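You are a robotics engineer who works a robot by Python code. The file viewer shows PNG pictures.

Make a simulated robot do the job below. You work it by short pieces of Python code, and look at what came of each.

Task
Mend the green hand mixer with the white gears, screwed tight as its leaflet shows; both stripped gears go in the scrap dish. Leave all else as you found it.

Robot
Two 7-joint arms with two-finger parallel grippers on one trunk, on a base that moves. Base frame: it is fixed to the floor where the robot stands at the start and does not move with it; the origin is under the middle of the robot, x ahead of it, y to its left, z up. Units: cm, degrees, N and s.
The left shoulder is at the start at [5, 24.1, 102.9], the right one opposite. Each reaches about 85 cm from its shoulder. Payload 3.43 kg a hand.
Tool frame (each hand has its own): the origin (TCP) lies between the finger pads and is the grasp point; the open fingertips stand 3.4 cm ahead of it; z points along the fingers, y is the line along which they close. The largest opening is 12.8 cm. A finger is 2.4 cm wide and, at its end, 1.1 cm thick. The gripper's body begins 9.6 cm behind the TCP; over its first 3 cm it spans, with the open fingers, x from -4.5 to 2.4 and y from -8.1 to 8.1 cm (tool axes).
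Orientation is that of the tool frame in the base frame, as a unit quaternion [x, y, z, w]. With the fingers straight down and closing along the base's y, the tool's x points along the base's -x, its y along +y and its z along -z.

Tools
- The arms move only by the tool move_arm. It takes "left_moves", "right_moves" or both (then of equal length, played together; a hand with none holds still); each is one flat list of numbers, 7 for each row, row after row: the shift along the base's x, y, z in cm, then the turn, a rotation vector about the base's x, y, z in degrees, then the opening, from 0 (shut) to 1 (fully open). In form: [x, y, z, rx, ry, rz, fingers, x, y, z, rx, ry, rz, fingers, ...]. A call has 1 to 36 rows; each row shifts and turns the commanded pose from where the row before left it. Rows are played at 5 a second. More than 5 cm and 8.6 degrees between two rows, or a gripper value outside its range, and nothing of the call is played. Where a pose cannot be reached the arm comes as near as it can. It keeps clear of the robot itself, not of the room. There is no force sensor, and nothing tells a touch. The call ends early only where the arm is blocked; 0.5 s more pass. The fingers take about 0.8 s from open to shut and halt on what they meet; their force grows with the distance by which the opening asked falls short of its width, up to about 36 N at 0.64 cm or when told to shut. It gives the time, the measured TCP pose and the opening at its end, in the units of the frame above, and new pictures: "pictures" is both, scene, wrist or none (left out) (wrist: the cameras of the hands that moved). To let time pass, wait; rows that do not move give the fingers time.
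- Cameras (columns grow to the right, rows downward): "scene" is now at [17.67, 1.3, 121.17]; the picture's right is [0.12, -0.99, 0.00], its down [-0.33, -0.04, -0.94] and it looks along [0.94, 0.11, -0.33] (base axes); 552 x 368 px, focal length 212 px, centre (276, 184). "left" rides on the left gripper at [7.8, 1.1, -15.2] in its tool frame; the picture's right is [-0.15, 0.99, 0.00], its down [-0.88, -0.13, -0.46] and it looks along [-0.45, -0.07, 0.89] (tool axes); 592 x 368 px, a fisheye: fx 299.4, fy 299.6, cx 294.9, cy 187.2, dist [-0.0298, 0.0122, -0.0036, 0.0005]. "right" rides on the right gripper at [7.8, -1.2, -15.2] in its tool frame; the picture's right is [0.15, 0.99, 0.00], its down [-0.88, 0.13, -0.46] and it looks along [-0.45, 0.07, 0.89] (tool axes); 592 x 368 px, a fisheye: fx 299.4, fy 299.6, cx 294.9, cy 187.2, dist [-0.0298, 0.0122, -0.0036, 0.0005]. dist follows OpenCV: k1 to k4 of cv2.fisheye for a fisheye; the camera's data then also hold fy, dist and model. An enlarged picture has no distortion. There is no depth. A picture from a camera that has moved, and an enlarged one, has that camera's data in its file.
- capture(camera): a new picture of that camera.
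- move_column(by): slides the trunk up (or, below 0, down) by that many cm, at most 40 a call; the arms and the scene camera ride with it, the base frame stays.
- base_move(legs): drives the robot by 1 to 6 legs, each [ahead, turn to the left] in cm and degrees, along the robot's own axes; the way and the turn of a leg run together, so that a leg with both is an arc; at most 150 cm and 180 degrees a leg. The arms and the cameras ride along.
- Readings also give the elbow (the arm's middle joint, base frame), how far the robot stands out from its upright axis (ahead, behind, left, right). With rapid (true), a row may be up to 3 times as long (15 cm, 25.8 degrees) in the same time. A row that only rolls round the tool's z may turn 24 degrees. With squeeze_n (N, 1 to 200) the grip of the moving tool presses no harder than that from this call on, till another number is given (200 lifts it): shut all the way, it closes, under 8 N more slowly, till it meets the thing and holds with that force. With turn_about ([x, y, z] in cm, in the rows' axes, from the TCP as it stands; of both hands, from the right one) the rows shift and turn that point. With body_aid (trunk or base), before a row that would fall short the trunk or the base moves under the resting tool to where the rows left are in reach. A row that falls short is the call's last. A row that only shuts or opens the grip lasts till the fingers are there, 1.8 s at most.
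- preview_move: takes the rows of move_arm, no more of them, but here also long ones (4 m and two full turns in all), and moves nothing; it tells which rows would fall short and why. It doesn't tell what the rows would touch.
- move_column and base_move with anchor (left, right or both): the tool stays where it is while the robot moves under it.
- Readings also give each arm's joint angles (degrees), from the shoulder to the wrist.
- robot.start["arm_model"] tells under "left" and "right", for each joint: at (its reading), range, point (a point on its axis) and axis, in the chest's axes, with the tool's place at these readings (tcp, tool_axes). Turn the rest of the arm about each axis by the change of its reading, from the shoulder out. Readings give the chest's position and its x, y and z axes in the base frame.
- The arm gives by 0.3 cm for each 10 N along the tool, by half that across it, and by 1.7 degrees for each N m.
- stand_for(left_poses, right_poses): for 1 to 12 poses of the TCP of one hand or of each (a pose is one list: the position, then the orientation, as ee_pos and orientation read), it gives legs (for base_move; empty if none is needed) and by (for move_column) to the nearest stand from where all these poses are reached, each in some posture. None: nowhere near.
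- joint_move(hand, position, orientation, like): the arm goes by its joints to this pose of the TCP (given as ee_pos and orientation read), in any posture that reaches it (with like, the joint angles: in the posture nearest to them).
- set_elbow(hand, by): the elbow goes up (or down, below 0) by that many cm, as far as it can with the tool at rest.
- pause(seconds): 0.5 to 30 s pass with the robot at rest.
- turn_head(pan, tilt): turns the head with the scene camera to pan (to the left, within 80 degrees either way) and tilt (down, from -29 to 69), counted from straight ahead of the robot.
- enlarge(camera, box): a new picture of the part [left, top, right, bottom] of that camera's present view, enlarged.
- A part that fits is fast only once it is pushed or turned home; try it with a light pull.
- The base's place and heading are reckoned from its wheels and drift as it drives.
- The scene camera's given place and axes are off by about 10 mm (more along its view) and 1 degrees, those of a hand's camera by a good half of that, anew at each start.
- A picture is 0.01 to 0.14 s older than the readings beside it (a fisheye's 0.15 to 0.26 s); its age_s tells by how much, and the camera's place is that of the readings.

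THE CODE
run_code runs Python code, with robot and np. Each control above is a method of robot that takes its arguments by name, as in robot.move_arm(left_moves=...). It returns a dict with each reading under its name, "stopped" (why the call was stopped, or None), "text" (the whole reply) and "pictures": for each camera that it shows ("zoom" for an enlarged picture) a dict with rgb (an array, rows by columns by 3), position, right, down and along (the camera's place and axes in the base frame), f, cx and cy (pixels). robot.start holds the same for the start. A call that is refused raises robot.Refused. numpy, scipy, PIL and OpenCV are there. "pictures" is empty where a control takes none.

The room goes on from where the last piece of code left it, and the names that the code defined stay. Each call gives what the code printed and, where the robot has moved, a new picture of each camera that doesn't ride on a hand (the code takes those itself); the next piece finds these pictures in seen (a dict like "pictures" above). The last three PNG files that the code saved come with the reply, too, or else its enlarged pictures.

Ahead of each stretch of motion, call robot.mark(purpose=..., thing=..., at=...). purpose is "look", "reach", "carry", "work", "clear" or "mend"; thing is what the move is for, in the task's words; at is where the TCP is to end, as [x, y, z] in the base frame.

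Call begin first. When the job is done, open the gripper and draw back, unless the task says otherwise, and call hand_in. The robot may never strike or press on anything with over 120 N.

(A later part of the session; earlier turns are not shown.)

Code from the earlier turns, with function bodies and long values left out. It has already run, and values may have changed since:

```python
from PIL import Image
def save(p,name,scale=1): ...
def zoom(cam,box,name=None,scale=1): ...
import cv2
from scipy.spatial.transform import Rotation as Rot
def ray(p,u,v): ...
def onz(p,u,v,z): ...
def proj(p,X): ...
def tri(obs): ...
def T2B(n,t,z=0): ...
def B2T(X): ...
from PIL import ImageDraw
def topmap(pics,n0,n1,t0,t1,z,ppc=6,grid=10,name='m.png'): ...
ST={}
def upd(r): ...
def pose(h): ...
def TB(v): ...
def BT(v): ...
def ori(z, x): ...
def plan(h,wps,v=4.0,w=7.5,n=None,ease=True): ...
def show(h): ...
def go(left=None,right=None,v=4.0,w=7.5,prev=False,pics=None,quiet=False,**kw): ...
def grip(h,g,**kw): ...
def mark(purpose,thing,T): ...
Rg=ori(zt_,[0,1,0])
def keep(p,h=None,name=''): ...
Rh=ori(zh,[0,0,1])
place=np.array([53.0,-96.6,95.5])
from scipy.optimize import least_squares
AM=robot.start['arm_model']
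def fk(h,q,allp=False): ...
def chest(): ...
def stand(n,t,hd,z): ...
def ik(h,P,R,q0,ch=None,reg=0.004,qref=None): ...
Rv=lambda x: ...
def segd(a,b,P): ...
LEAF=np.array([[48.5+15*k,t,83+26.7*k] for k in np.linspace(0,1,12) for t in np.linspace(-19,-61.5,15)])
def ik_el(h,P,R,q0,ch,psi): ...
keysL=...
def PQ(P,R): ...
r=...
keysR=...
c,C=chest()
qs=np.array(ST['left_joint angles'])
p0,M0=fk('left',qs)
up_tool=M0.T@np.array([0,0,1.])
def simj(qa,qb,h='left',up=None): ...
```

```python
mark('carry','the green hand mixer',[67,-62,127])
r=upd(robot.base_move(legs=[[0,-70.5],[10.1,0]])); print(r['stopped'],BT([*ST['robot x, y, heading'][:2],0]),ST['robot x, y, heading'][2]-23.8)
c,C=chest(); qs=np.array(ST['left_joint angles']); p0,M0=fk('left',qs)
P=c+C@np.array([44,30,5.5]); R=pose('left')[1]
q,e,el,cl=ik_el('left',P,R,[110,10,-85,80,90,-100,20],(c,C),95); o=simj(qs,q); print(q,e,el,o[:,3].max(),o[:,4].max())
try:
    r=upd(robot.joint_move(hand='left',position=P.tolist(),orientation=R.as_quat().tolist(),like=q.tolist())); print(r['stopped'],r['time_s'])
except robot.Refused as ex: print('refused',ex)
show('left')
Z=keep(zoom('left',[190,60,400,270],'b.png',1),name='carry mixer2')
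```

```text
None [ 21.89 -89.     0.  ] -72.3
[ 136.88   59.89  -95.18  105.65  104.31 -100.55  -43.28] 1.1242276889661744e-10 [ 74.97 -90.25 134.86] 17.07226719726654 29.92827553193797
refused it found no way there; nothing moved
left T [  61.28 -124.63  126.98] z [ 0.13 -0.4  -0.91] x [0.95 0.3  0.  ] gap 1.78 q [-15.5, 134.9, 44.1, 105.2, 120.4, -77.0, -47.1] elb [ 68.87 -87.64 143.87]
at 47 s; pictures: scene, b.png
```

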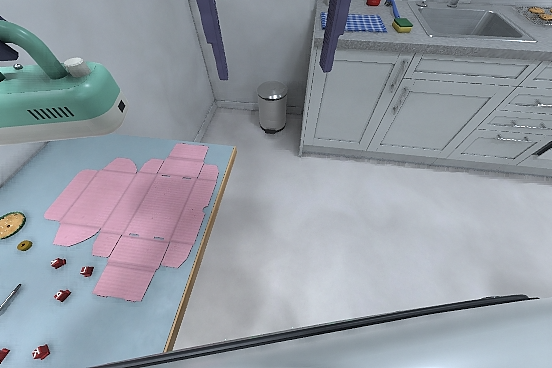

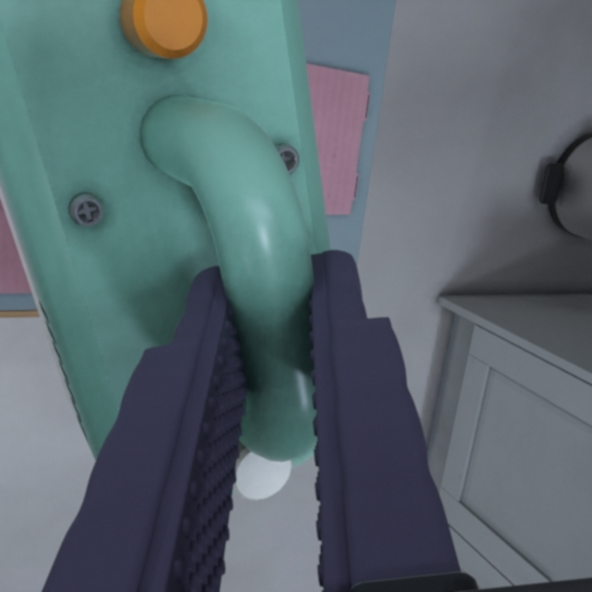

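```python
res=[]
for tgt in ([42,30,-2],[40,36,-2],[38,40,-4],[42,22,-2],[40,30,-8],[44,14,-1]):
  for psi in (90,110,130):
    q,e,el,cl=ik_el('left',c+C@np.array(tgt,float),R,[110,40,-85,100,90,-100,-30],(c,C),psi)
    o=simj(qs,q); print(tgt,psi,np.round(q),round(e,2),'dev',o[:,3].max().round(1),'sink',(min(tgt[2],p0[2])-o[:,2].min()).round(1),'tilt',o[:,4].max().round(0))
```

```text
[42, 30, -2] 90 [ 141.   68. -108.  120.  102.  -91.  -39.] 0.0 dev 15.8 sink 2.3 tilt 27.0
[42, 30, -2] 110 [  98.   65.  -58.  120.   92. -108.  -36.] 0.0 dev 15.1 sink 2.1 tilt 17.0
[42, 30, -2] 130 [  87.   62.  -45.  120.   89. -114.  -36.] 0.24 dev 15.0 sink 2.4 tilt 15.0
[40, 36, -2] 90 [ 169.   75. -136.  120.  104.  -90.  -50.] 0.08 dev 12.4 sink 2.6 tilt 27.0
[40, 36, -2] 110 [ 107.   78.  -67.  120.   96. -104.  -47.] 0.0 dev 11.0 sink 1.3 tilt 13.0
[40, 36, -2] 130 [  77.   72.  -32.  120.   91. -114.  -47.] 0.16 dev 9.6 sink 0.9 tilt 9.0
[38, 40, -4] 90 [ 169.   86. -133.  122.   98.  -98.  -55.] 0.42 dev 12.2 sink 1.8 tilt 21.0
[38, 40, -4] 110 [ 124.   88.  -87.  122.   97. -100.  -55.] 0.0 dev 10.6 sink 0.6 tilt 12.0
[38, 40, -4] 130 [  48.   76.   -3.  122.   90. -114.  -54.] 0.09 dev 6.9 sink 0.0 tilt 2.0
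[42, 22, -2] 90 [122.  55. -85. 121.  99. -97. -23.] 0.0 dev 18.0 sink 2.3 tilt 29.0
[42, 22, -2] 110 [  96.   49.  -55.  121.   90. -114.  -22.] 0.01 dev 18.6 sink 3.6 tilt 23.0
[42, 22, -2] 130 [  95.   49.  -54.  121.   89. -114.  -22.] 0.35 dev 18.6 sink 3.7 tilt 23.0
[40, 30, -8] 90 [ 138.   74. -112.  131.   95.  -86.  -34.] 0.0 dev 17.0 sink 0.4 tilt 22.0
[40, 30, -8] 110 [  79.   70.  -46.  131.   87. -105.  -34.] 0.0 dev 14.6 sink 0.4 tilt 10.0
[40, 30, -8] 130 [  64.   63.  -28.  131.   83. -114.  -35.] 0.2 dev 14.1 sink 0.7 tilt 9.0
[44, 14, -1] 90 [ 114.   38.  -77.  113.   94. -102.  -15.] 0.0 dev 17.4 sink 3.9 tilt 35.0
[44, 14, -1] 110 [ 100.   34.  -61.  113.   86. -114.  -15.] 0.11 dev 18.6 sink 5.4 tilt 31.0
[44, 14, -1] 130 [ 100.   34.  -60.  113.   86. -114.  -15.] 0.4 dev 18.7 sink 5.5 tilt 31.0
at 47 s; pictures: none, as the robot has not moved
```

```python
P=c+C@np.array([42,30,-2.])
q,e,el,cl=ik_el('left',P,R,[110,40,-85,100,90,-100,-30],(c,C),108)
try:
    r=upd(robot.joint_move(hand='left',position=P.tolist(),orientation=R.as_quat().tolist(),like=q.tolist())); print(r['stopped'],r['time_s'])
except robot.Refused as ex: print('refused',ex)
show('left')
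Z=keep(zoom('left',[190,60,400,270],'b.png',1),name='carry mixer2')
```

```text
refused it found no way there; nothing moved
left T [  61.28 -124.63  126.98] z [ 0.13 -0.4  -0.91] x [0.95 0.3  0.  ] gap 1.78 q [-15.5, 134.9, 44.1, 105.2, 120.4, -77.0, -47.1] elb [ 68.87 -87.64 143.87]
at 47 s; pictures: scene, b.png
```

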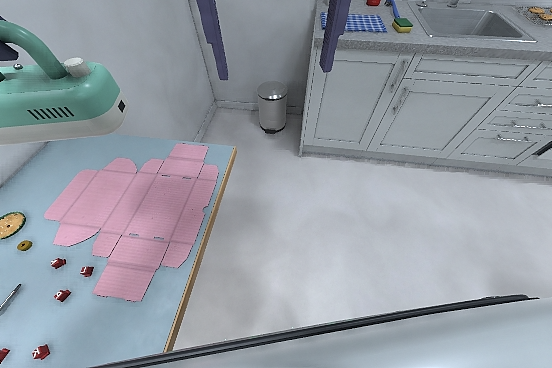

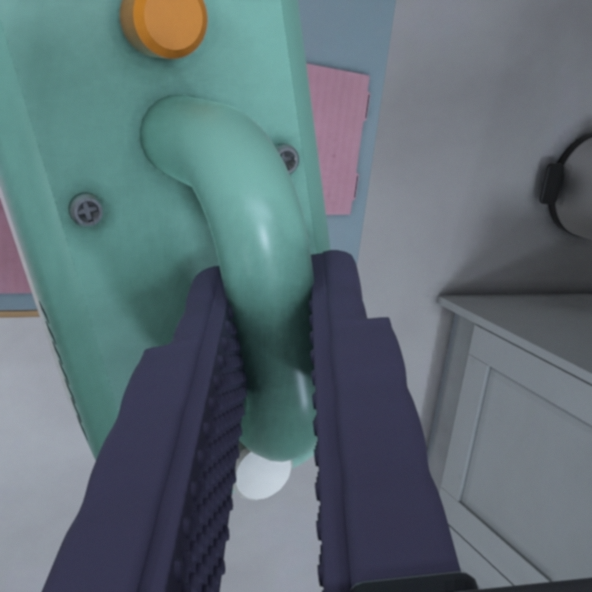

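```python
for tgt,psi in (([38,40,-4.],122),([36,42,-6.],125),([34,42,-10.],120)):
    P=c+C@np.array(tgt)
    q,e,el,cl=ik_el('left',P,R,[70,75,-30,120,90,-105,-50],(c,C),psi); o=simj(qs,q); print(tgt,np.round(q),e,o[:,3].max(),o[:,4].max(),BT(P))
    try:
        r=upd(robot.joint_move(hand='left',position=P.tolist(),orientation=R.as_quat().tolist(),like=q.tolist())); print(r['stopped'],r['time_s']); break
    except robot.Refused as ex: print('refused',ex)
show('left')
Z=keep(zoom('left',[190,60,400,270],'b.png',1),name='carry mixer2')
```

```text
[38, 40, -4.0] [  49.   79.   -6.  122.   91. -111.  -54.] 4.944348266787054e-12 6.839448563370252 2.238591775247449 [  71.8  -113.31  118.35]
None 50.2
left T [  71.84 -113.3   118.4 ] z [ 0.12 -0.4  -0.91] x [ 0.95  0.3  -0.  ] gap 1.78 q [49.2, 79.7, -6.6, 122.1, 91.7, -110.4, -54.7] elb [ 77.51 -82.83 120.38]
at 50 s; pictures: scene, b.png
```

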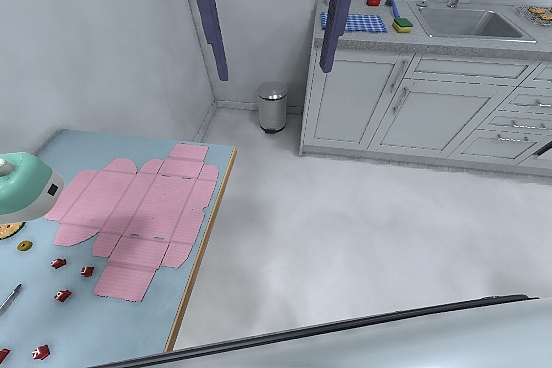

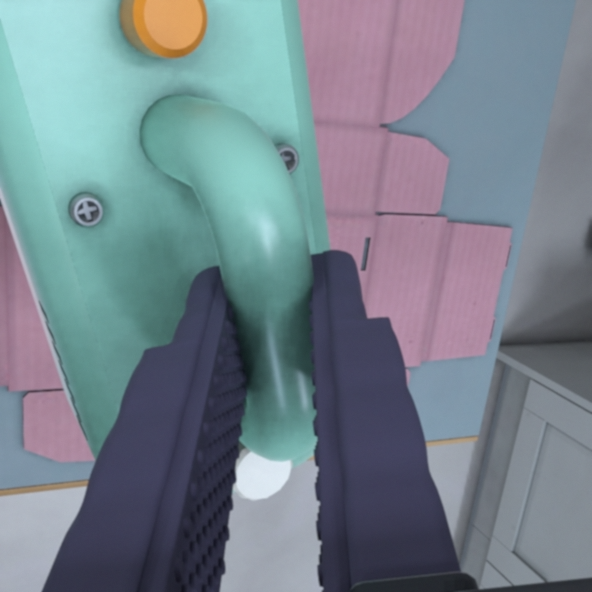

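```python
bc=np.array([*ST['robot x, y, heading'][:2],0]); Rb=Rot.from_euler('z',-69.3,degrees=True)
def now(T,R): return (bc+Rb.apply(TB(T)-bc),Rb*R)
wl=[(*now([63,-90,115],Rg),0)]
wr=[(*now([56,-125,108],ori([0,0.6,-0.8],[0,0.8,0.6])),1)]
r=go(left=wl,right=wr,prev=True)
if 'every row is in reach' in r['text']:
    mark('carry','the green hand mixer',[63,-90,115])
    go(left=wl,right=wr)
```

```text
14 rows every row is in reach
left T [  35.33 -127.88  115.01] z [ 0.15 -0.4  -0.9 ] x [0.94 0.35 0.  ] gap 1.78 q [109.0, 14.5, -81.3, 111.0, 86.8, -100.3, 8.6] elb [  60.92 -112.28  132.55]
right T [   0.33 -133.85  108.  ] z [ 0.56  0.22 -0.8 ] x [0.75 0.28 0.6 ] gap 12.8 q [107.7, 88.4, -100.3, 104.8, -51.6, 87.8, -75.2] elb [ -27.9  -113.21  122.97]
at 54 s; pictures: scene
```

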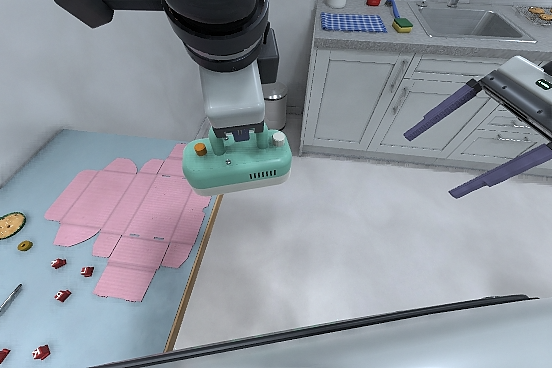

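```python
r=upd(robot.base_move(legs=[[0,69.8]])); print(r['stopped'],BT([*ST['robot x, y, heading'][:2],0]),ST['robot x, y, heading'][2]-23.8)
show('left');show('right')
S6=keep(r['pictures']['scene'])
zs=[keep(zoom('scene',b)) for b in ([60,140,210,240],[170,130,320,230],[100,210,250,310],[220,190,370,290])]
topmap([S6]+zs,42,100,-125,-40,83,ppc=13,grid=5,name='m.png')
R2=keep(robot.capture(camera='right')['pictures']['right']); save(R2,'a.png',2)
L4=keep(robot.capture(camera='left')['pictures']['left']); save(L4,'b.png',2)
```

```text
None [ 22.7  -88.96   0.  ] -4.0
left T [ 63.16 -91.08 115.04] z [ 0.43 -0.   -0.9 ] x [0.02 1.   0.  ] gap 1.78 q [108.9, 14.5, -81.3, 111.0, 86.9, -100.3, 8.6] elb [ 58.17 -61.65 132.94]
right T [  55.9  -125.83  107.88] z [ 0.01  0.6  -0.8 ] x [0.01 0.8  0.6 ] gap 12.8 q [107.6, 88.3, -100.2, 104.7, -51.7, 87.9, -75.3] elb [  25.93 -144.57  123.16]
at 64 s; pictures: scene, m.png, a.png, b.png
```

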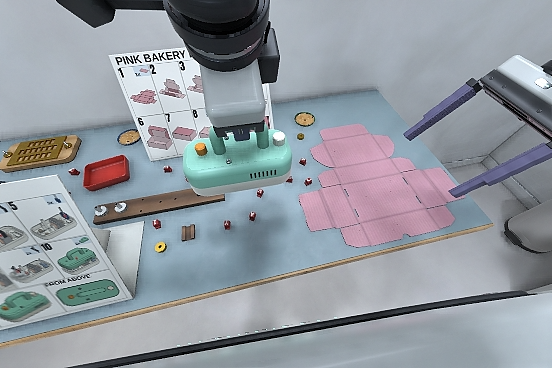

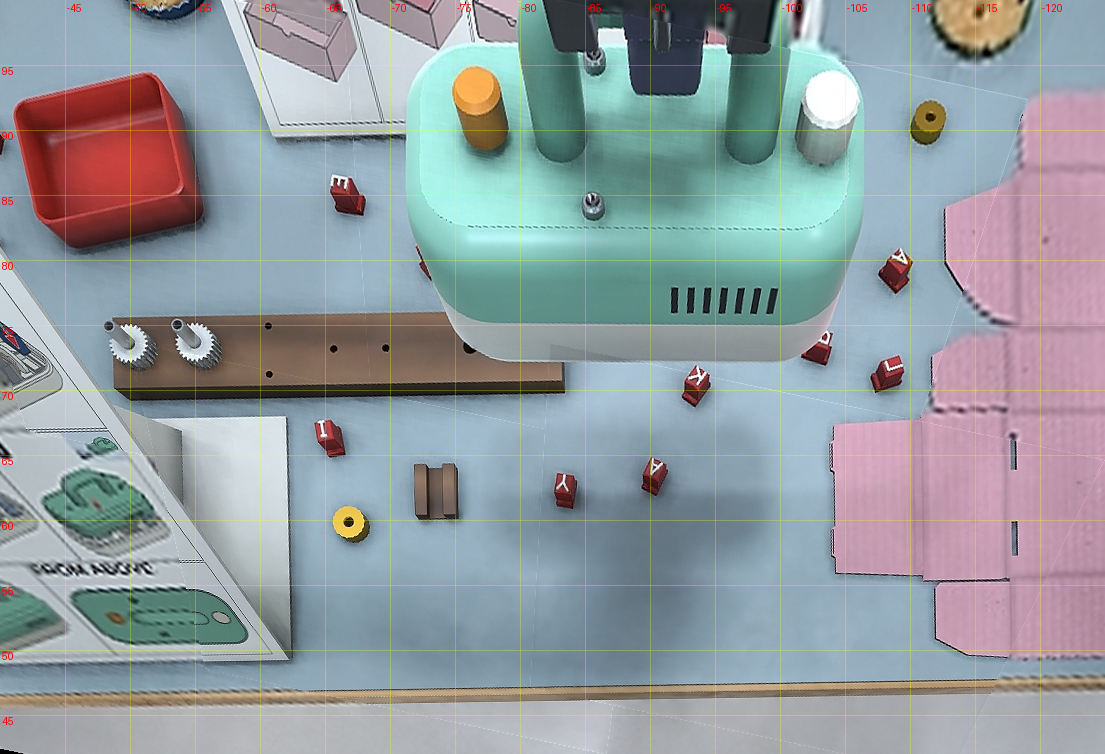

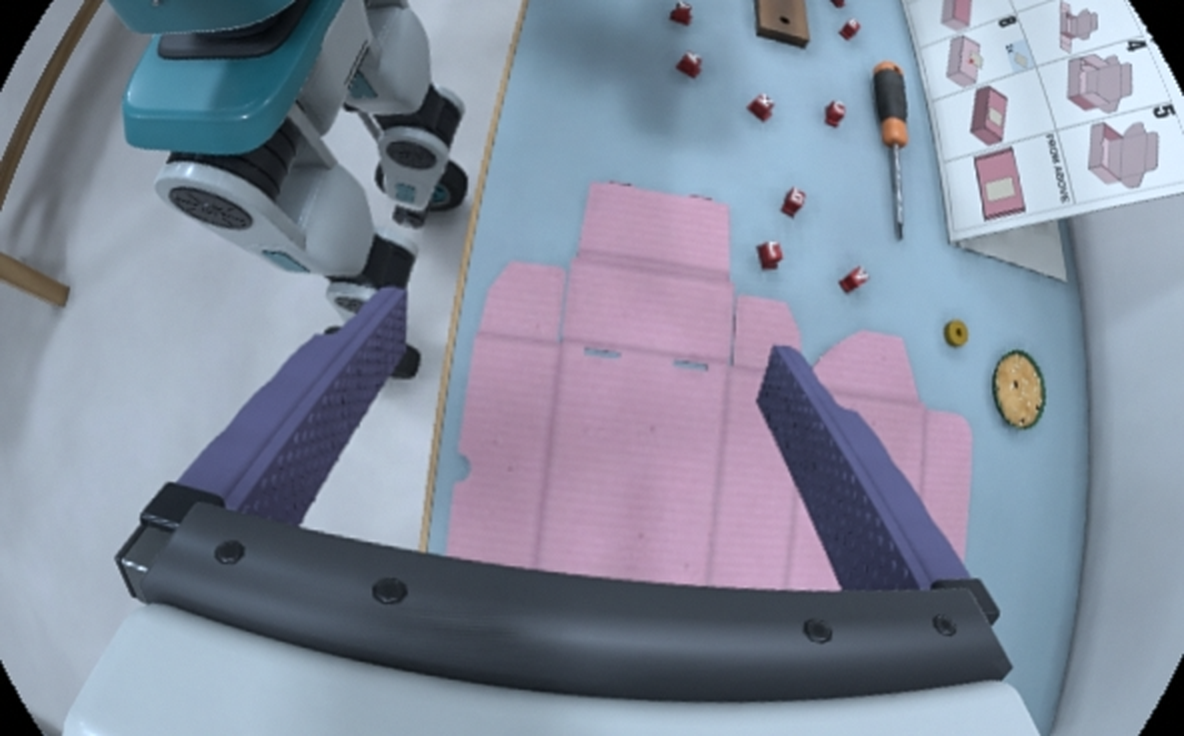

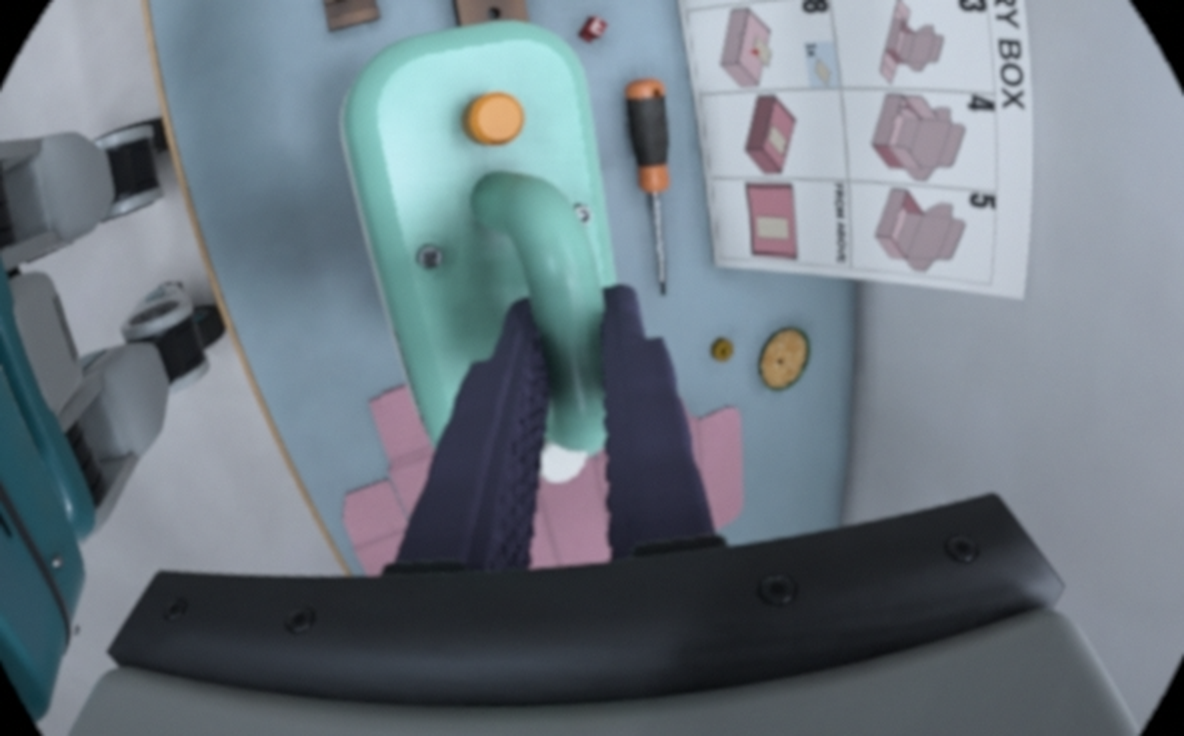

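```python
print('nut',*[(BT(x),e) for x,e in [tri([(R2,957/2,333/2),(L4,723/2,349/2)]),tri([(R2,957/2,333/2),(S6,301.5,135.5)])]])
print('pinkcorner',*[(BT(x),e) for x,e in [tri([(R2,591/2,183/2),(L4,371/2,402/2)]),tri([(R2,591/2,183/2),(S6,310,232)])]])
print('hole',*[(BT(x),e) for x,e in [tri([(R2,785/2,20/2),(L4,496/2,11/2)])]])
print('tip',*[(BT(x),e) for x,e in [tri([(R2,900/2,239/2),(L4,663/2,294/2)])]])
for z in (82.5,83): print('edge',BT(onz(R2,490/2,160/2,z)),BT(onz(L4,200/2,225/2,z)),BT(onz(L4,160/2,70/2,z)))
place=np.array([53.2,-96.6,95.5])
wl=[(TB(place+[1,1,8]),Rg,0),(TB(place+[0,0,0.6]),Rg,0,2.5)]
wr=[(TB([53.6,-118,94]),Rh,1)]
go(left=wl,right=wr,prev=True)
```

```text
nut (array([  92.26, -112.55,   80.25]), [0.09, 0.09]) (array([  92.28, -112.57,   81.  ]), [0.6, 0.6])
pinkcorner (array([  55.83, -104.87,   80.41]), [0.15, 0.15]) (array([  56.34, -104.82,   80.69]), [0.41, 0.41])
hole (array([ 76.22, -74.02,  75.02]), [0.51, 0.51])
tip (array([  85.66, -104.2 ,   80.08]), [0.01, 0.01])
edge [  47.63 -104.95   82.5 ] [ 47.09 -85.38  82.5 ] [ 46.86 -72.74  82.5 ]
edge [  47.71 -105.23   83.  ] [ 47.2  -85.35  83.  ] [ 46.98 -72.85  83.  ]
8 rows every row is in reach
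at 64 s; pictures: scene
```

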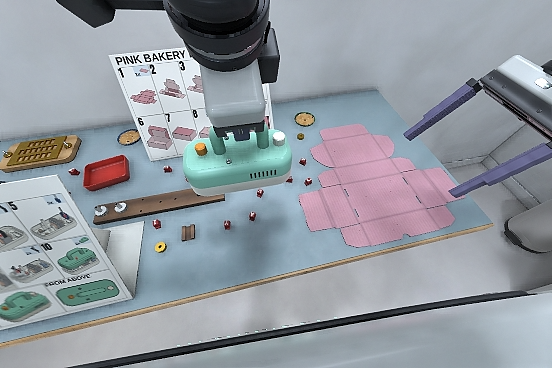

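```python
mark('carry','the green hand mixer',place)
wl=[(TB(place+[1,1,8]),Rg,0),(TB(place+[0,0,1.2]),Rg,0,2.5),(TB(place+[0,0,0.0]),Rg,0,0.7)]
go(left=wl,right=wr)
R3=keep(robot.capture(camera='right')['pictures']['right']); save(R3,'a.png',2)
Z=keep(zoom('left',[190,60,400,270],'b.png',1),name='placed')
Z=keep(zoom('scene',[190,190,340,290],'c.png',2),name='placed')
```

```text
left T [ 53.24 -96.44  95.55] z [ 0.42  0.   -0.91] x [-0.  1.  0.] gap 1.78 q [94.2, -5.0, -103.2, 118.1, 67.7, -91.6, 39.2] elb [ 58.93 -72.18 124.19]
right T [  53.62 -117.84   93.98] z [-0.01  0.91 -0.41] x [0.   0.41 0.91] gap 12.8 q [82.2, 81.7, -117.3, 98.9, -20.3, 64.3, -118.0] elb [  29.58 -144.39  120.63]
at 67 s; pictures: scene, a.png, b.png, c.png
```

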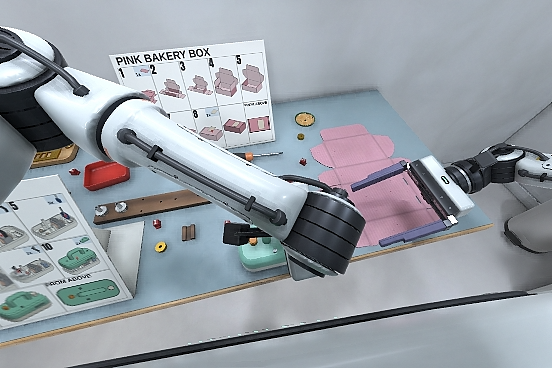

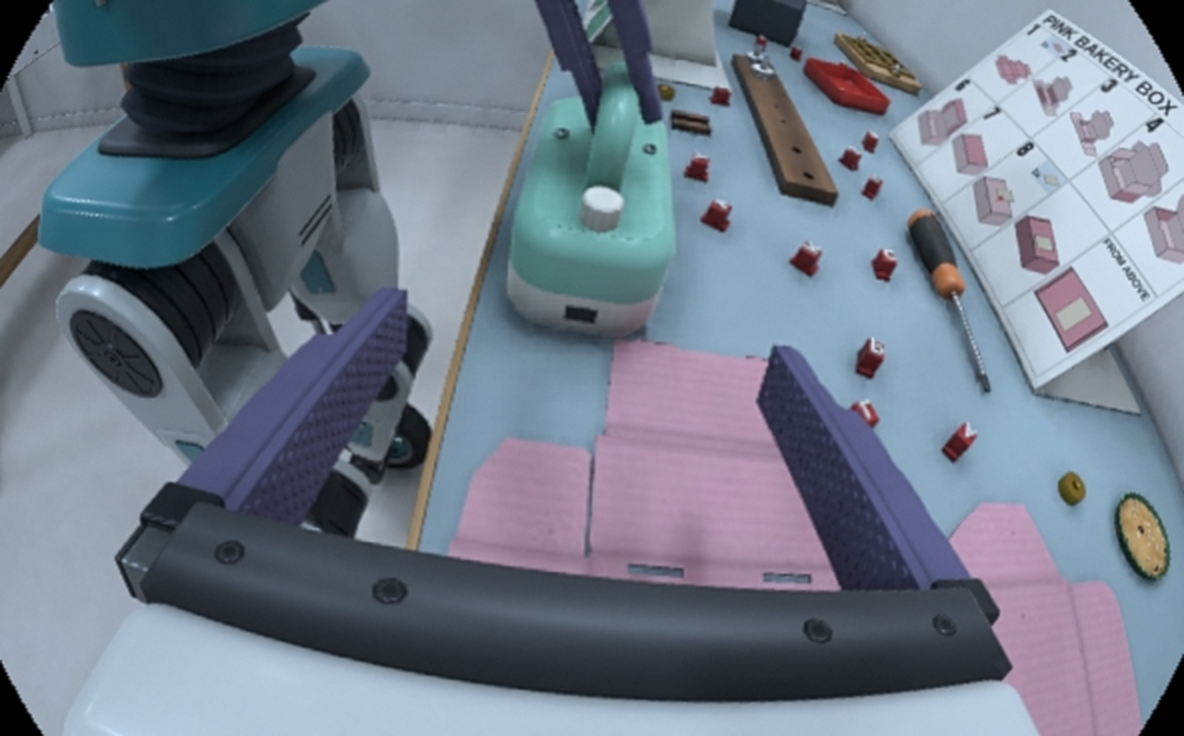

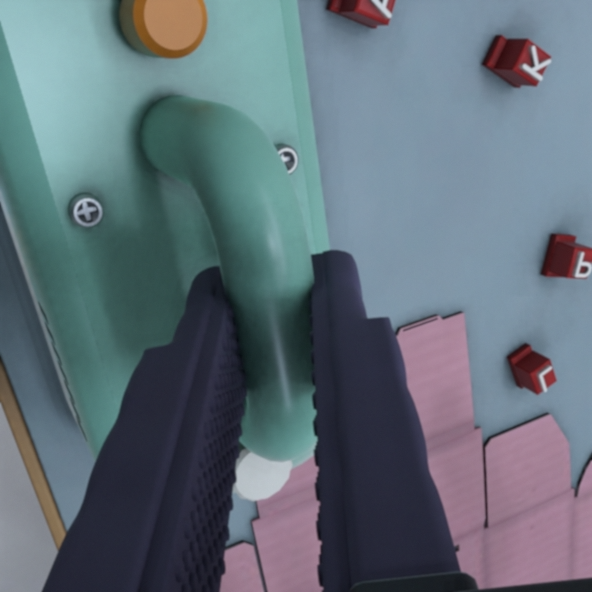

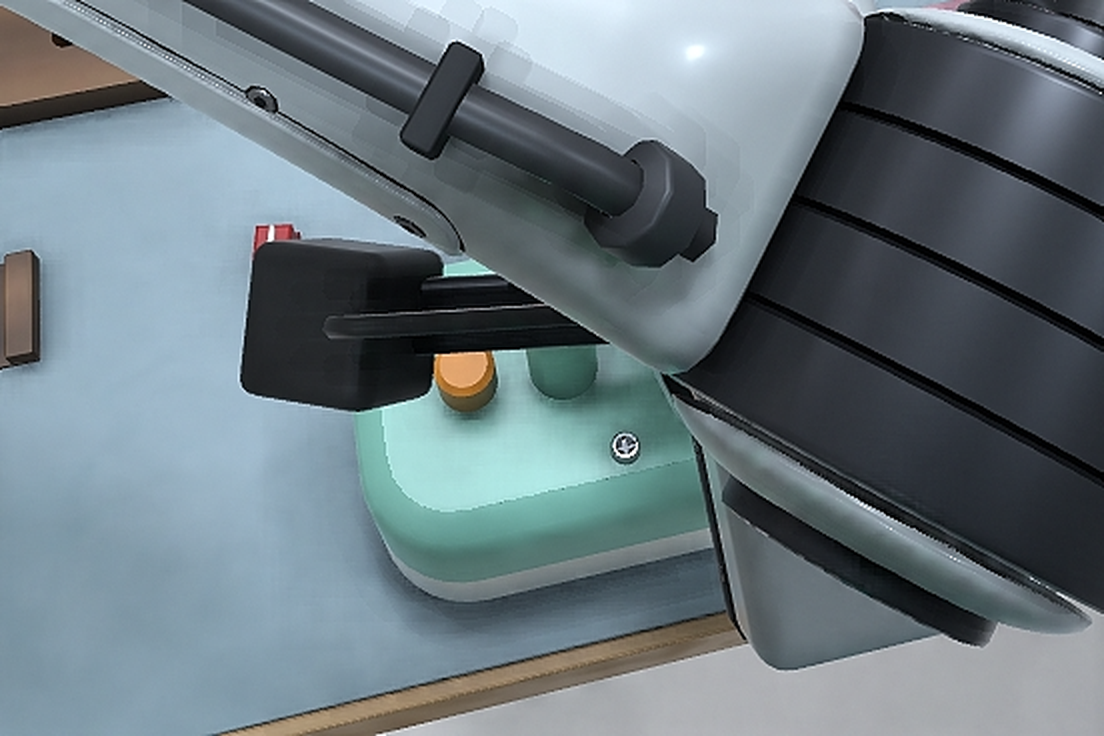

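```python
from scipy.ndimage import gaussian_filter, map_coordinates
from scipy.optimize import minimize
CAL={'left':np.zeros(6),'right':np.zeros(6),'scene':np.zeros(6)}
def cor(p,d=None):
    d=CAL[p['cam']] if d is None else d
    A=np.stack([p['right'],p['down'],p['along']],1); q=dict(p)
    q['position']=np.array(p['position'])+A@d[:3]; B=A@Rot.from_rotvec(np.radians(d[3:])).as_matrix()
    q['right'],q['down'],q['along']=B.T; return q
VIEW=[0]
def tag(p,cam):
    p=dict(p); p['cam']=cam; p['time']=ST['time_s']
    p['st']={k:(np.array(v) if isinstance(v,list) else v) for k,v in ST.items()}; return p
def cap(cam,name=None,scale=2):
    p=tag(robot.capture(camera=cam)['pictures'][cam],cam)
    if name: save(p,name,scale)
    return p
_full={}
def full(cam):
    k=(cam,ST['time_s'])
    if k not in _full: _full[k]=cap(cam)
    return _full[k]
def look(cam,T,half=3.0,name=None,scale=2):
    F=cor(full(cam)); X=TB(T); u,v=proj(F,X)[0]; dist=np.linalg.norm(X-F['position'])
    H,W=F['rgb'].shape[:2]; h=min(max(half/dist*F['f'],14),H/2-1)
    if not(0<u<W and 0<v<H) or (X-F['position'])@F['along']<0: return None
    u=np.clip(u,h,W-h);v=np.clip(v,h,H-h)
    p=tag(zoom(cam,[int(round(x)) for x in (u-h,v-h,u+h,v+h)]),cam)
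    if name: save(p,name,scale)
    return p
def rect(p,T,half,ppc,d=None):
    N=int(2*half*ppc); k=(np.arange(N)-(N-1)/2)/ppc
    nn,tt=np.meshgrid(T[0]-k,T[1]-k,indexing='ij')
    X=TB(np.stack([nn,tt,np.full_like(nn,T[2])],-1).reshape(-1,3))
    uv=proj(cor(p,d),X).reshape(N,N,2).astype(np.float32)
    return cv2.remap(p['rgb'],uv[...,0]-0.5*0,uv[...,1]-0.5*0,cv2.INTER_CUBIC)
def circ(p,T,r,search=0.5,rtol=0.15,pol=0,arc=None):
    """circle of radius ~r on the level plane at T[2]; returns centre, radius, score, picture"""
    half=r*(1+rtol)+search+0.15; ppc=120/half; im=rect(p,T,half,ppc); N=im.shape[0]; f=im.astype(float)
    sg=max(1.2,0.012*ppc)
    gy=np.stack([gaussian_filter(f[...,i],sg,order=(1,0)) for i in range(3)],-1); gx=np.stack([gaussian_filter(f[...,i],sg,order=(0,1)) for i in range(3)],-1)
    a=np.linspace(0,2*np.pi,72,endpoint=False) if arc is None else np.radians(np.linspace(*arc,72)); ca,sa=np.cos(a),np.sin(a)
    def sc(cx,cy,rr,order=0):
        x=np.asarray(cx)[...,None]+np.asarray(rr)[...,None]*ca; y=np.asarray(cy)[...,None]+np.asarray(rr)[...,None]*sa
        if order==0:
            xi=np.clip(np.round(x).astype(int),0,N-1); yi=np.clip(np.round(y).astype(int),0,N-1)
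            g=gx[yi,xi]*ca[:,None]+gy[yi,xi]*sa[:,None]
        else:
            g=np.stack([map_coordinates(gx[...,i],[y,x],order=1)*ca+map_coordinates(gy[...,i],[y,x],order=1)*sa for i in range(3)],-1)
        m=np.linalg.norm(g,axis=-1) if pol==0 else np.clip(pol*g.mean(-1),0,None)*1.7
        return np.sqrt(m+0.05).mean(-1)
    c0=(N-1)/2; s=np.arange(-search*ppc,search*ppc+.1,2.0); rs=np.arange(r*(1-rtol)*ppc,r*(1+rtol)*ppc+.1,1.5)
    best=(-1,)
    CX,CY=np.meshgrid(c0+s,c0+s)
    for rr in rs:
        S=sc(CX,CY,np.full_like(CX,rr)); i=np.unravel_index(S.argmax(),S.shape)
        if S[i]>best[0]: best=(S[i],CX[i],CY[i],rr)
    o=minimize(lambda x:-sc(*x,order=1),best[1:],method='Nelder-Mead',options=dict(initial_simplex=np.array(best[1:])+np.r_[np.zeros((1,3)),np.eye(3)*1.2],xatol=.05,fatol=1e-4))
    cx,cy,rr=o.x; C_=np.array([T[0]-(cy-c0)/ppc,T[1]-(cx-c0)/ppc,T[2]])
    vis=im.copy()
    for aa in a[::3]: cv2.circle(vis,(int(round(cx+rr*np.cos(aa))),int(round(cy+rr*np.sin(aa)))),1,(255,0,255),-1)
    cv2.drawMarker(vis,(int(round(cx)),int(round(cy))),(255,255,0),cv2.MARKER_CROSS,8)
    return C_,rr/ppc,-o.fun,vis
OBS=[]; LM={}; VIS=[]
def sheet(name='s.png',cols=5):
    global VIS
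    if not VIS: return
    cols=min(cols,len(VIS)); rows=(len(VIS)+cols-1)//cols; im=Image.new('RGB',(cols*240,rows*240)); d=ImageDraw.Draw(im)
    for i,(t,v) in enumerate(VIS):
        im.paste(Image.fromarray(v).resize((240,240)),((i%cols)*240,(i//cols)*240)); d.rectangle([(i%cols)*240,(i//cols)*240,(i%cols)*240+150,(i//cols)*240+12],fill=(0,0,0)); d.text(((i%cols)*240+2,(i//cols)*240),t,fill=(255,255,0))
    im.save(name); VIS=[]
def obs(cam,name,T=None,r=None,search=0.5,p=None,add=True,**kw):
    T=np.array(LM[name]['T'] if T is None else T,float); r=r or LM[name]['r']
    if name in LM: kw={**LM[name].get('kw',{}),**kw}
    p=p or look(cam,T,max(2.0,r*1.3+search+0.6))
    if p is None: print(cam,name,'out of view'); return None
    C_,rr,s,vis=circ(p,T,r,search,**kw); uv=proj(cor(p),TB(C_))[0]
    o=dict(name=name,p=p,uv=uv,on=True,id=len(OBS),r=rr)
    if add:
        OBS.append(o)
        if name not in LM: LM[name]=dict(T=C_,r=r,kw={k:v for k,v in kw.items() if k!='arc'})
    VIS.append((f"{o['id']} {cam} {name} {s:.2f}",vis)); print(o['id'],cam,name,C_,'r',round(rr,3),'s',round(s,2)); return C_
def pick(name,p,u,v,scale=2):
    o=dict(name=name,p=p,uv=np.array([u,v],float)/scale-(0.25 if scale==2 else 0),on=True,id=len(OBS)); OBS.append(o); return o['id']
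def triN(name):
    X,e=tri([(cor(o['p']),*o['uv']) for o in OBS if o['name']==name and o['on']]); return BT(X),e
for cam in('left','right','scene'):
    obs(cam,'or1',[53.6,-88.8,90.9],0.72,search=1.0,rtol=0.2)
    obs(cam,'wh1',[53.6,-102.2,90.6],0.9,search=1.0,rtol=0.2)
    obs(cam,'sn1',[50.9,-93.1,89.4],0.3,search=1.0,rtol=0.25)
    obs(cam,'sf1',[56.3,-93.1,89.4],0.3,search=1.0,rtol=0.25)
sheet(cols=4)
look('right',[53.6,-100,87],9,'a.png')
```

```text
0 left or1 [ 53.49 -89.06  90.9 ] r 0.714 s 4.47
1 left wh1 [  53.58 -102.55   90.6 ] r 0.96 s 3.58
2 left sn1 [ 50.55 -93.39  89.4 ] r 0.294 s 6.74
3 left sf1 [ 56.54 -93.21  89.4 ] r 0.232 s 4.92
4 right or1 [ 53.54 -88.88  90.9 ] r 0.575 s 2.03
5 right wh1 [  53.78 -101.79   90.6 ] r 0.985 s 2.21
6 right sn1 [ 50.03 -92.92  89.4 ] r 0.37 s 1.14
7 right sf1 [ 56.4  -92.07  89.4 ] r 0.203 s 3.31
8 scene or1 [ 53.94 -89.7   90.9 ] r 0.688 s 4.0
9 scene wh1 [  54.57 -102.77   90.6 ] r 1.015 s 1.76
10 scene sn1 [ 51.14 -93.91  89.4 ] r 0.284 s 7.88
11 scene sf1 [ 56.01 -92.09  89.4 ] r 0.149 s 4.18
at 67 s; pictures: s.png, a.png
```

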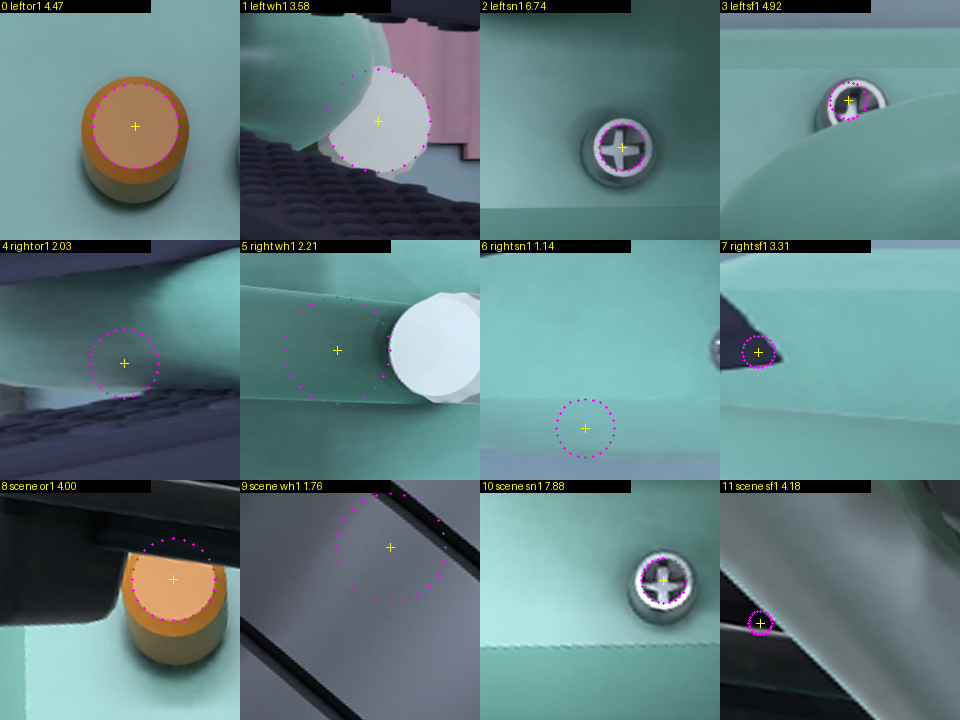

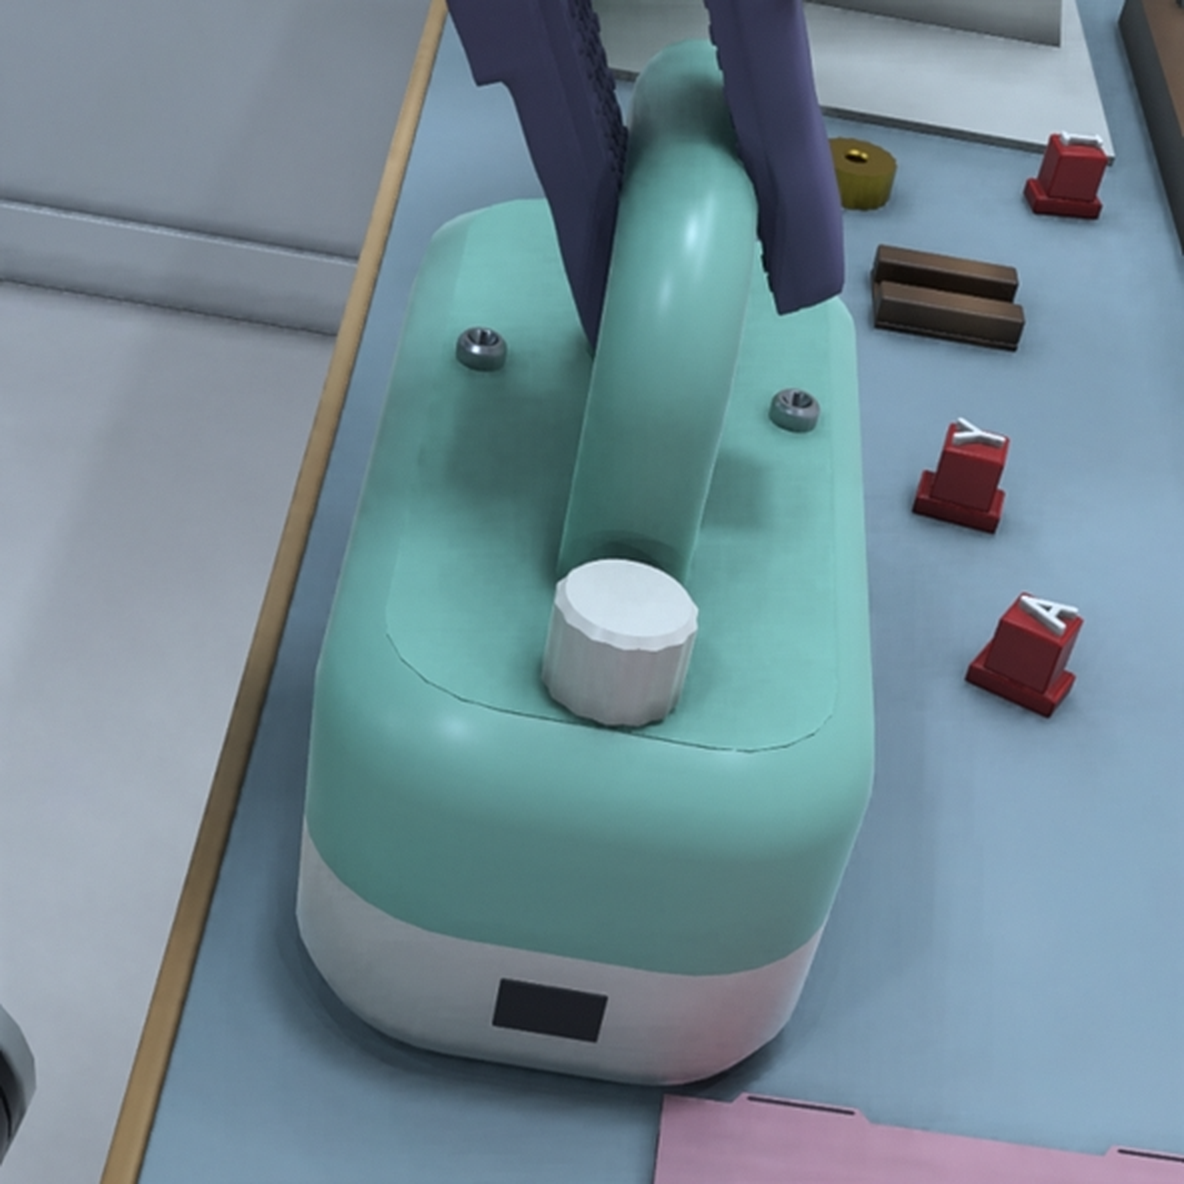

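```python
for i in (3,4,5,6,7,9,11): OBS[i]['on']=False
R2['cam']='right';R3['cam']='right';L4['cam']='left';S6['cam']='scene'
for z_ in zs: z_['cam']='scene'
SZ=list(zs)
TILES=[]
def tiles(cam):
    F=full(cam); out=[]
    for x in (20,200,380):
        for y in (0,140):
            out.append(tag(zoom(cam,[x,y,x+190,y+160]),cam))
    TILES.append(dict(cam=cam,F=F,t=out,time=ST['time_s'])); return TILES[-1]
tiles('left');tiles('right')
save(full('left'),'a.png',2)
obs('right','wh1',[53.7,-104.0,90.6],0.86,search=0.6,rtol=0.12)
obs('right','sn1',[50.7,-95,89.4],0.3,search=1.0,rtol=0.2)
obs('right','sf1',[56.4,-94.8,89.4],0.3,search=1.0,rtol=0.2)
for nm,T in (('h1',[72,-81,82.5]),('h2',[72,-76,82.5])):
    obs('right',nm,T,0.57,search=2.0,pol=1)
    obs('scene',nm,T,0.57,search=2.0,pol=1,p=SZ[1] if nm=='h1' else SZ[0])
obs('right','h1',[72,-81,82.5],0.57,search=2.0,pol=1,p=R2)
obs('left','h1',[72,-81,82.5],0.57,search=2.0,pol=1,p=L4)
sheet()
```

```text
12 right wh1 [  53.83 -103.64   90.6 ] r 0.902 s 4.66
13 right sn1 [ 51.04 -94.84  89.4 ] r 0.275 s 4.0
14 right sf1 [ 56.62 -95.26  89.4 ] r 0.261 s 4.22
15 right h1 [ 73.11 -81.77  82.5 ] r 0.544 s 4.99
16 scene h1 [ 70.57 -82.84  82.5 ] r 0.528 s 3.4
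17 right h2 [ 73.06 -76.92  82.5 ] r 0.542 s 5.08
18 scene h2 [ 73.66 -75.96  82.5 ] r 0.517 s 3.57
19 right h1 [ 73.32 -82.11  82.5 ] r 0.474 s 2.66
20 left h1 [ 70.21 -82.37  82.5 ] r 0.591 s 1.52
at 67 s; pictures: a.png, s.png
```

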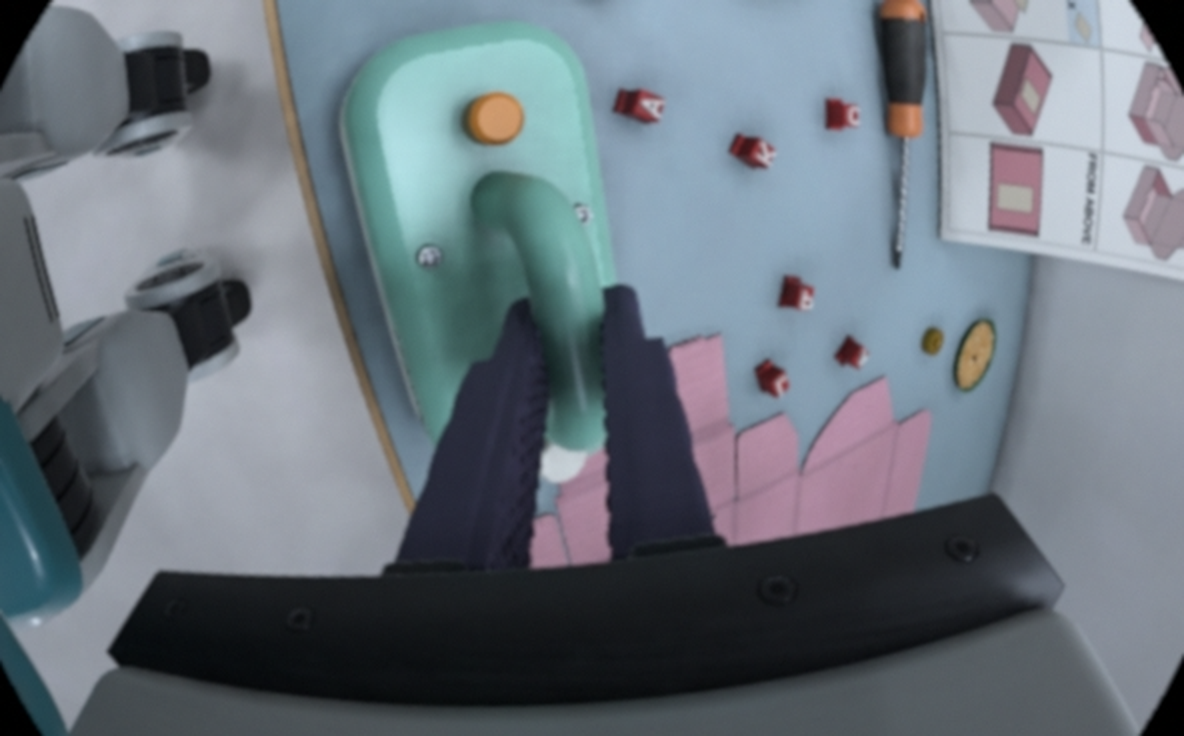

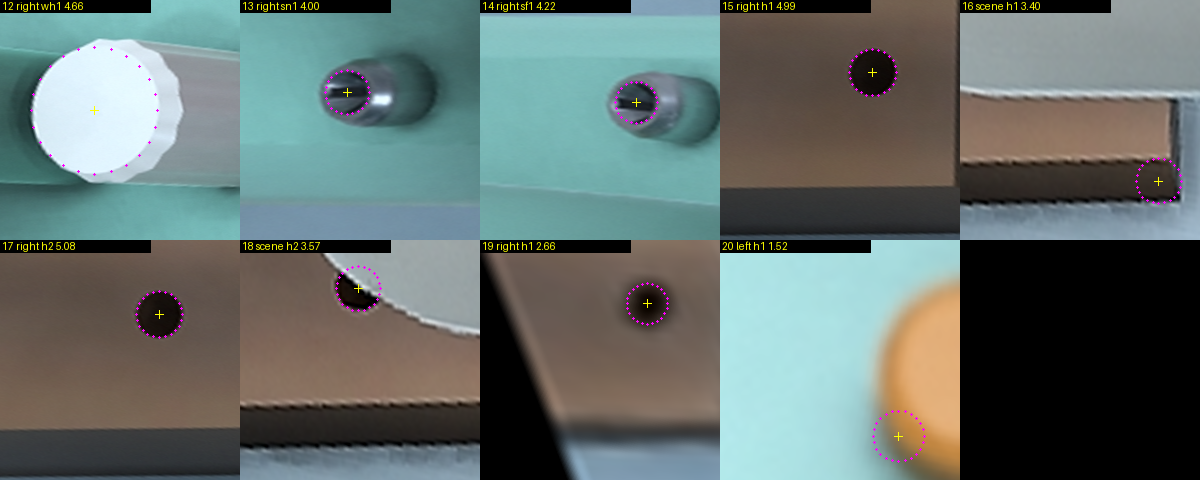

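```python
for i in (16,18,20): OBS[i]['on']=False
def letter(p,name,T=None,half=2.2,verbose=False):
    T=np.array(LM[name]['T'] if T is None else T,float); ppc=120/half
    uv=proj(cor(p),TB(T))[0]; H,W=p['rgb'].shape[:2]
    if not(8<uv[0]<W-8 and 8<uv[1]<H-8): return None
    im=rect(p,T,half,ppc); f=im.astype(float); w=gaussian_filter(f.min(-1),1.0)
    red=(f[...,0]>1.6*f[...,1])&(f[...,0]>1.4*f[...,2])&(f[...,0]>40)
    if red.sum()<500: return None
    near=cv2.dilate(red.astype(np.uint8),np.ones((31,31),np.uint8))>0
    bg=np.median(f[...,0][~near]); w=gaussian_filter(np.minimum(f[...,0],f[...,1]),1.0); top=np.percentile(w[near],99.3)
    if top<bg+15: return None
    m=(w>max((top+bg)/2,top*0.8))&near
    n,lab,st,cen=cv2.connectedComponentsWithStats(cv2.dilate(m.astype(np.uint8),np.ones((9,9),np.uint8)))
    if n<2: return None
    k=1+np.argmax(st[1:,4]); m&=lab==k; ys,xs=np.nonzero(m); cx,cy=(xs.min()+xs.max())/2,(ys.min()+ys.max())/2
    c0=(im.shape[0]-1)/2; C_=np.array([T[0]-(cy-c0)/ppc,T[1]-(cx-c0)/ppc,T[2]])
    vis=im.copy(); cv2.rectangle(vis,(xs.min(),ys.min()),(xs.max(),ys.max()),(255,0,255),1)
    o=dict(name=name,p=p,uv=proj(cor(p),TB(C_))[0],on=True,id=len(OBS),sig=0.04); OBS.append(o)
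    if name not in LM: LM[name]=dict(T=C_,letter=True)
    VIS.append((f"{o['id']} {p['cam']} {name}",vis)); return C_
LET=dict(A=[62.8,-90.6],Y=[61.7,-83.8],K=[69.6,-93.7],C=[77.2,-92],P=[72.5,-103.1],L=[70.5,-108.5],A2=[78.2,-109],E2=[80.3,-78.8],S=[79.3,-73.6],E=[84.2,-67],I=[65.8,-65.5])
for k,v in LET.items(): LM[k]=dict(T=np.array([*v,83.5]),letter=True)
def letters(cam,names=None):
    for k in names or LET:
        p=look(cam,LM[k]['T'],2.8)
        if p is not None: letter(p,k)
letters('left');letters('right');letters('scene',['I','E','S'])
sheet('a.png',6)
for k in LET:
    letter(R2,k)
    for z_ in SZ:
        if k in('A','Y','K','L','A2','I','E') and letter(z_,k) is not None: break
sheet('b.png',6)
```

```text
at 67 s; pictures: a.png, b.png
```

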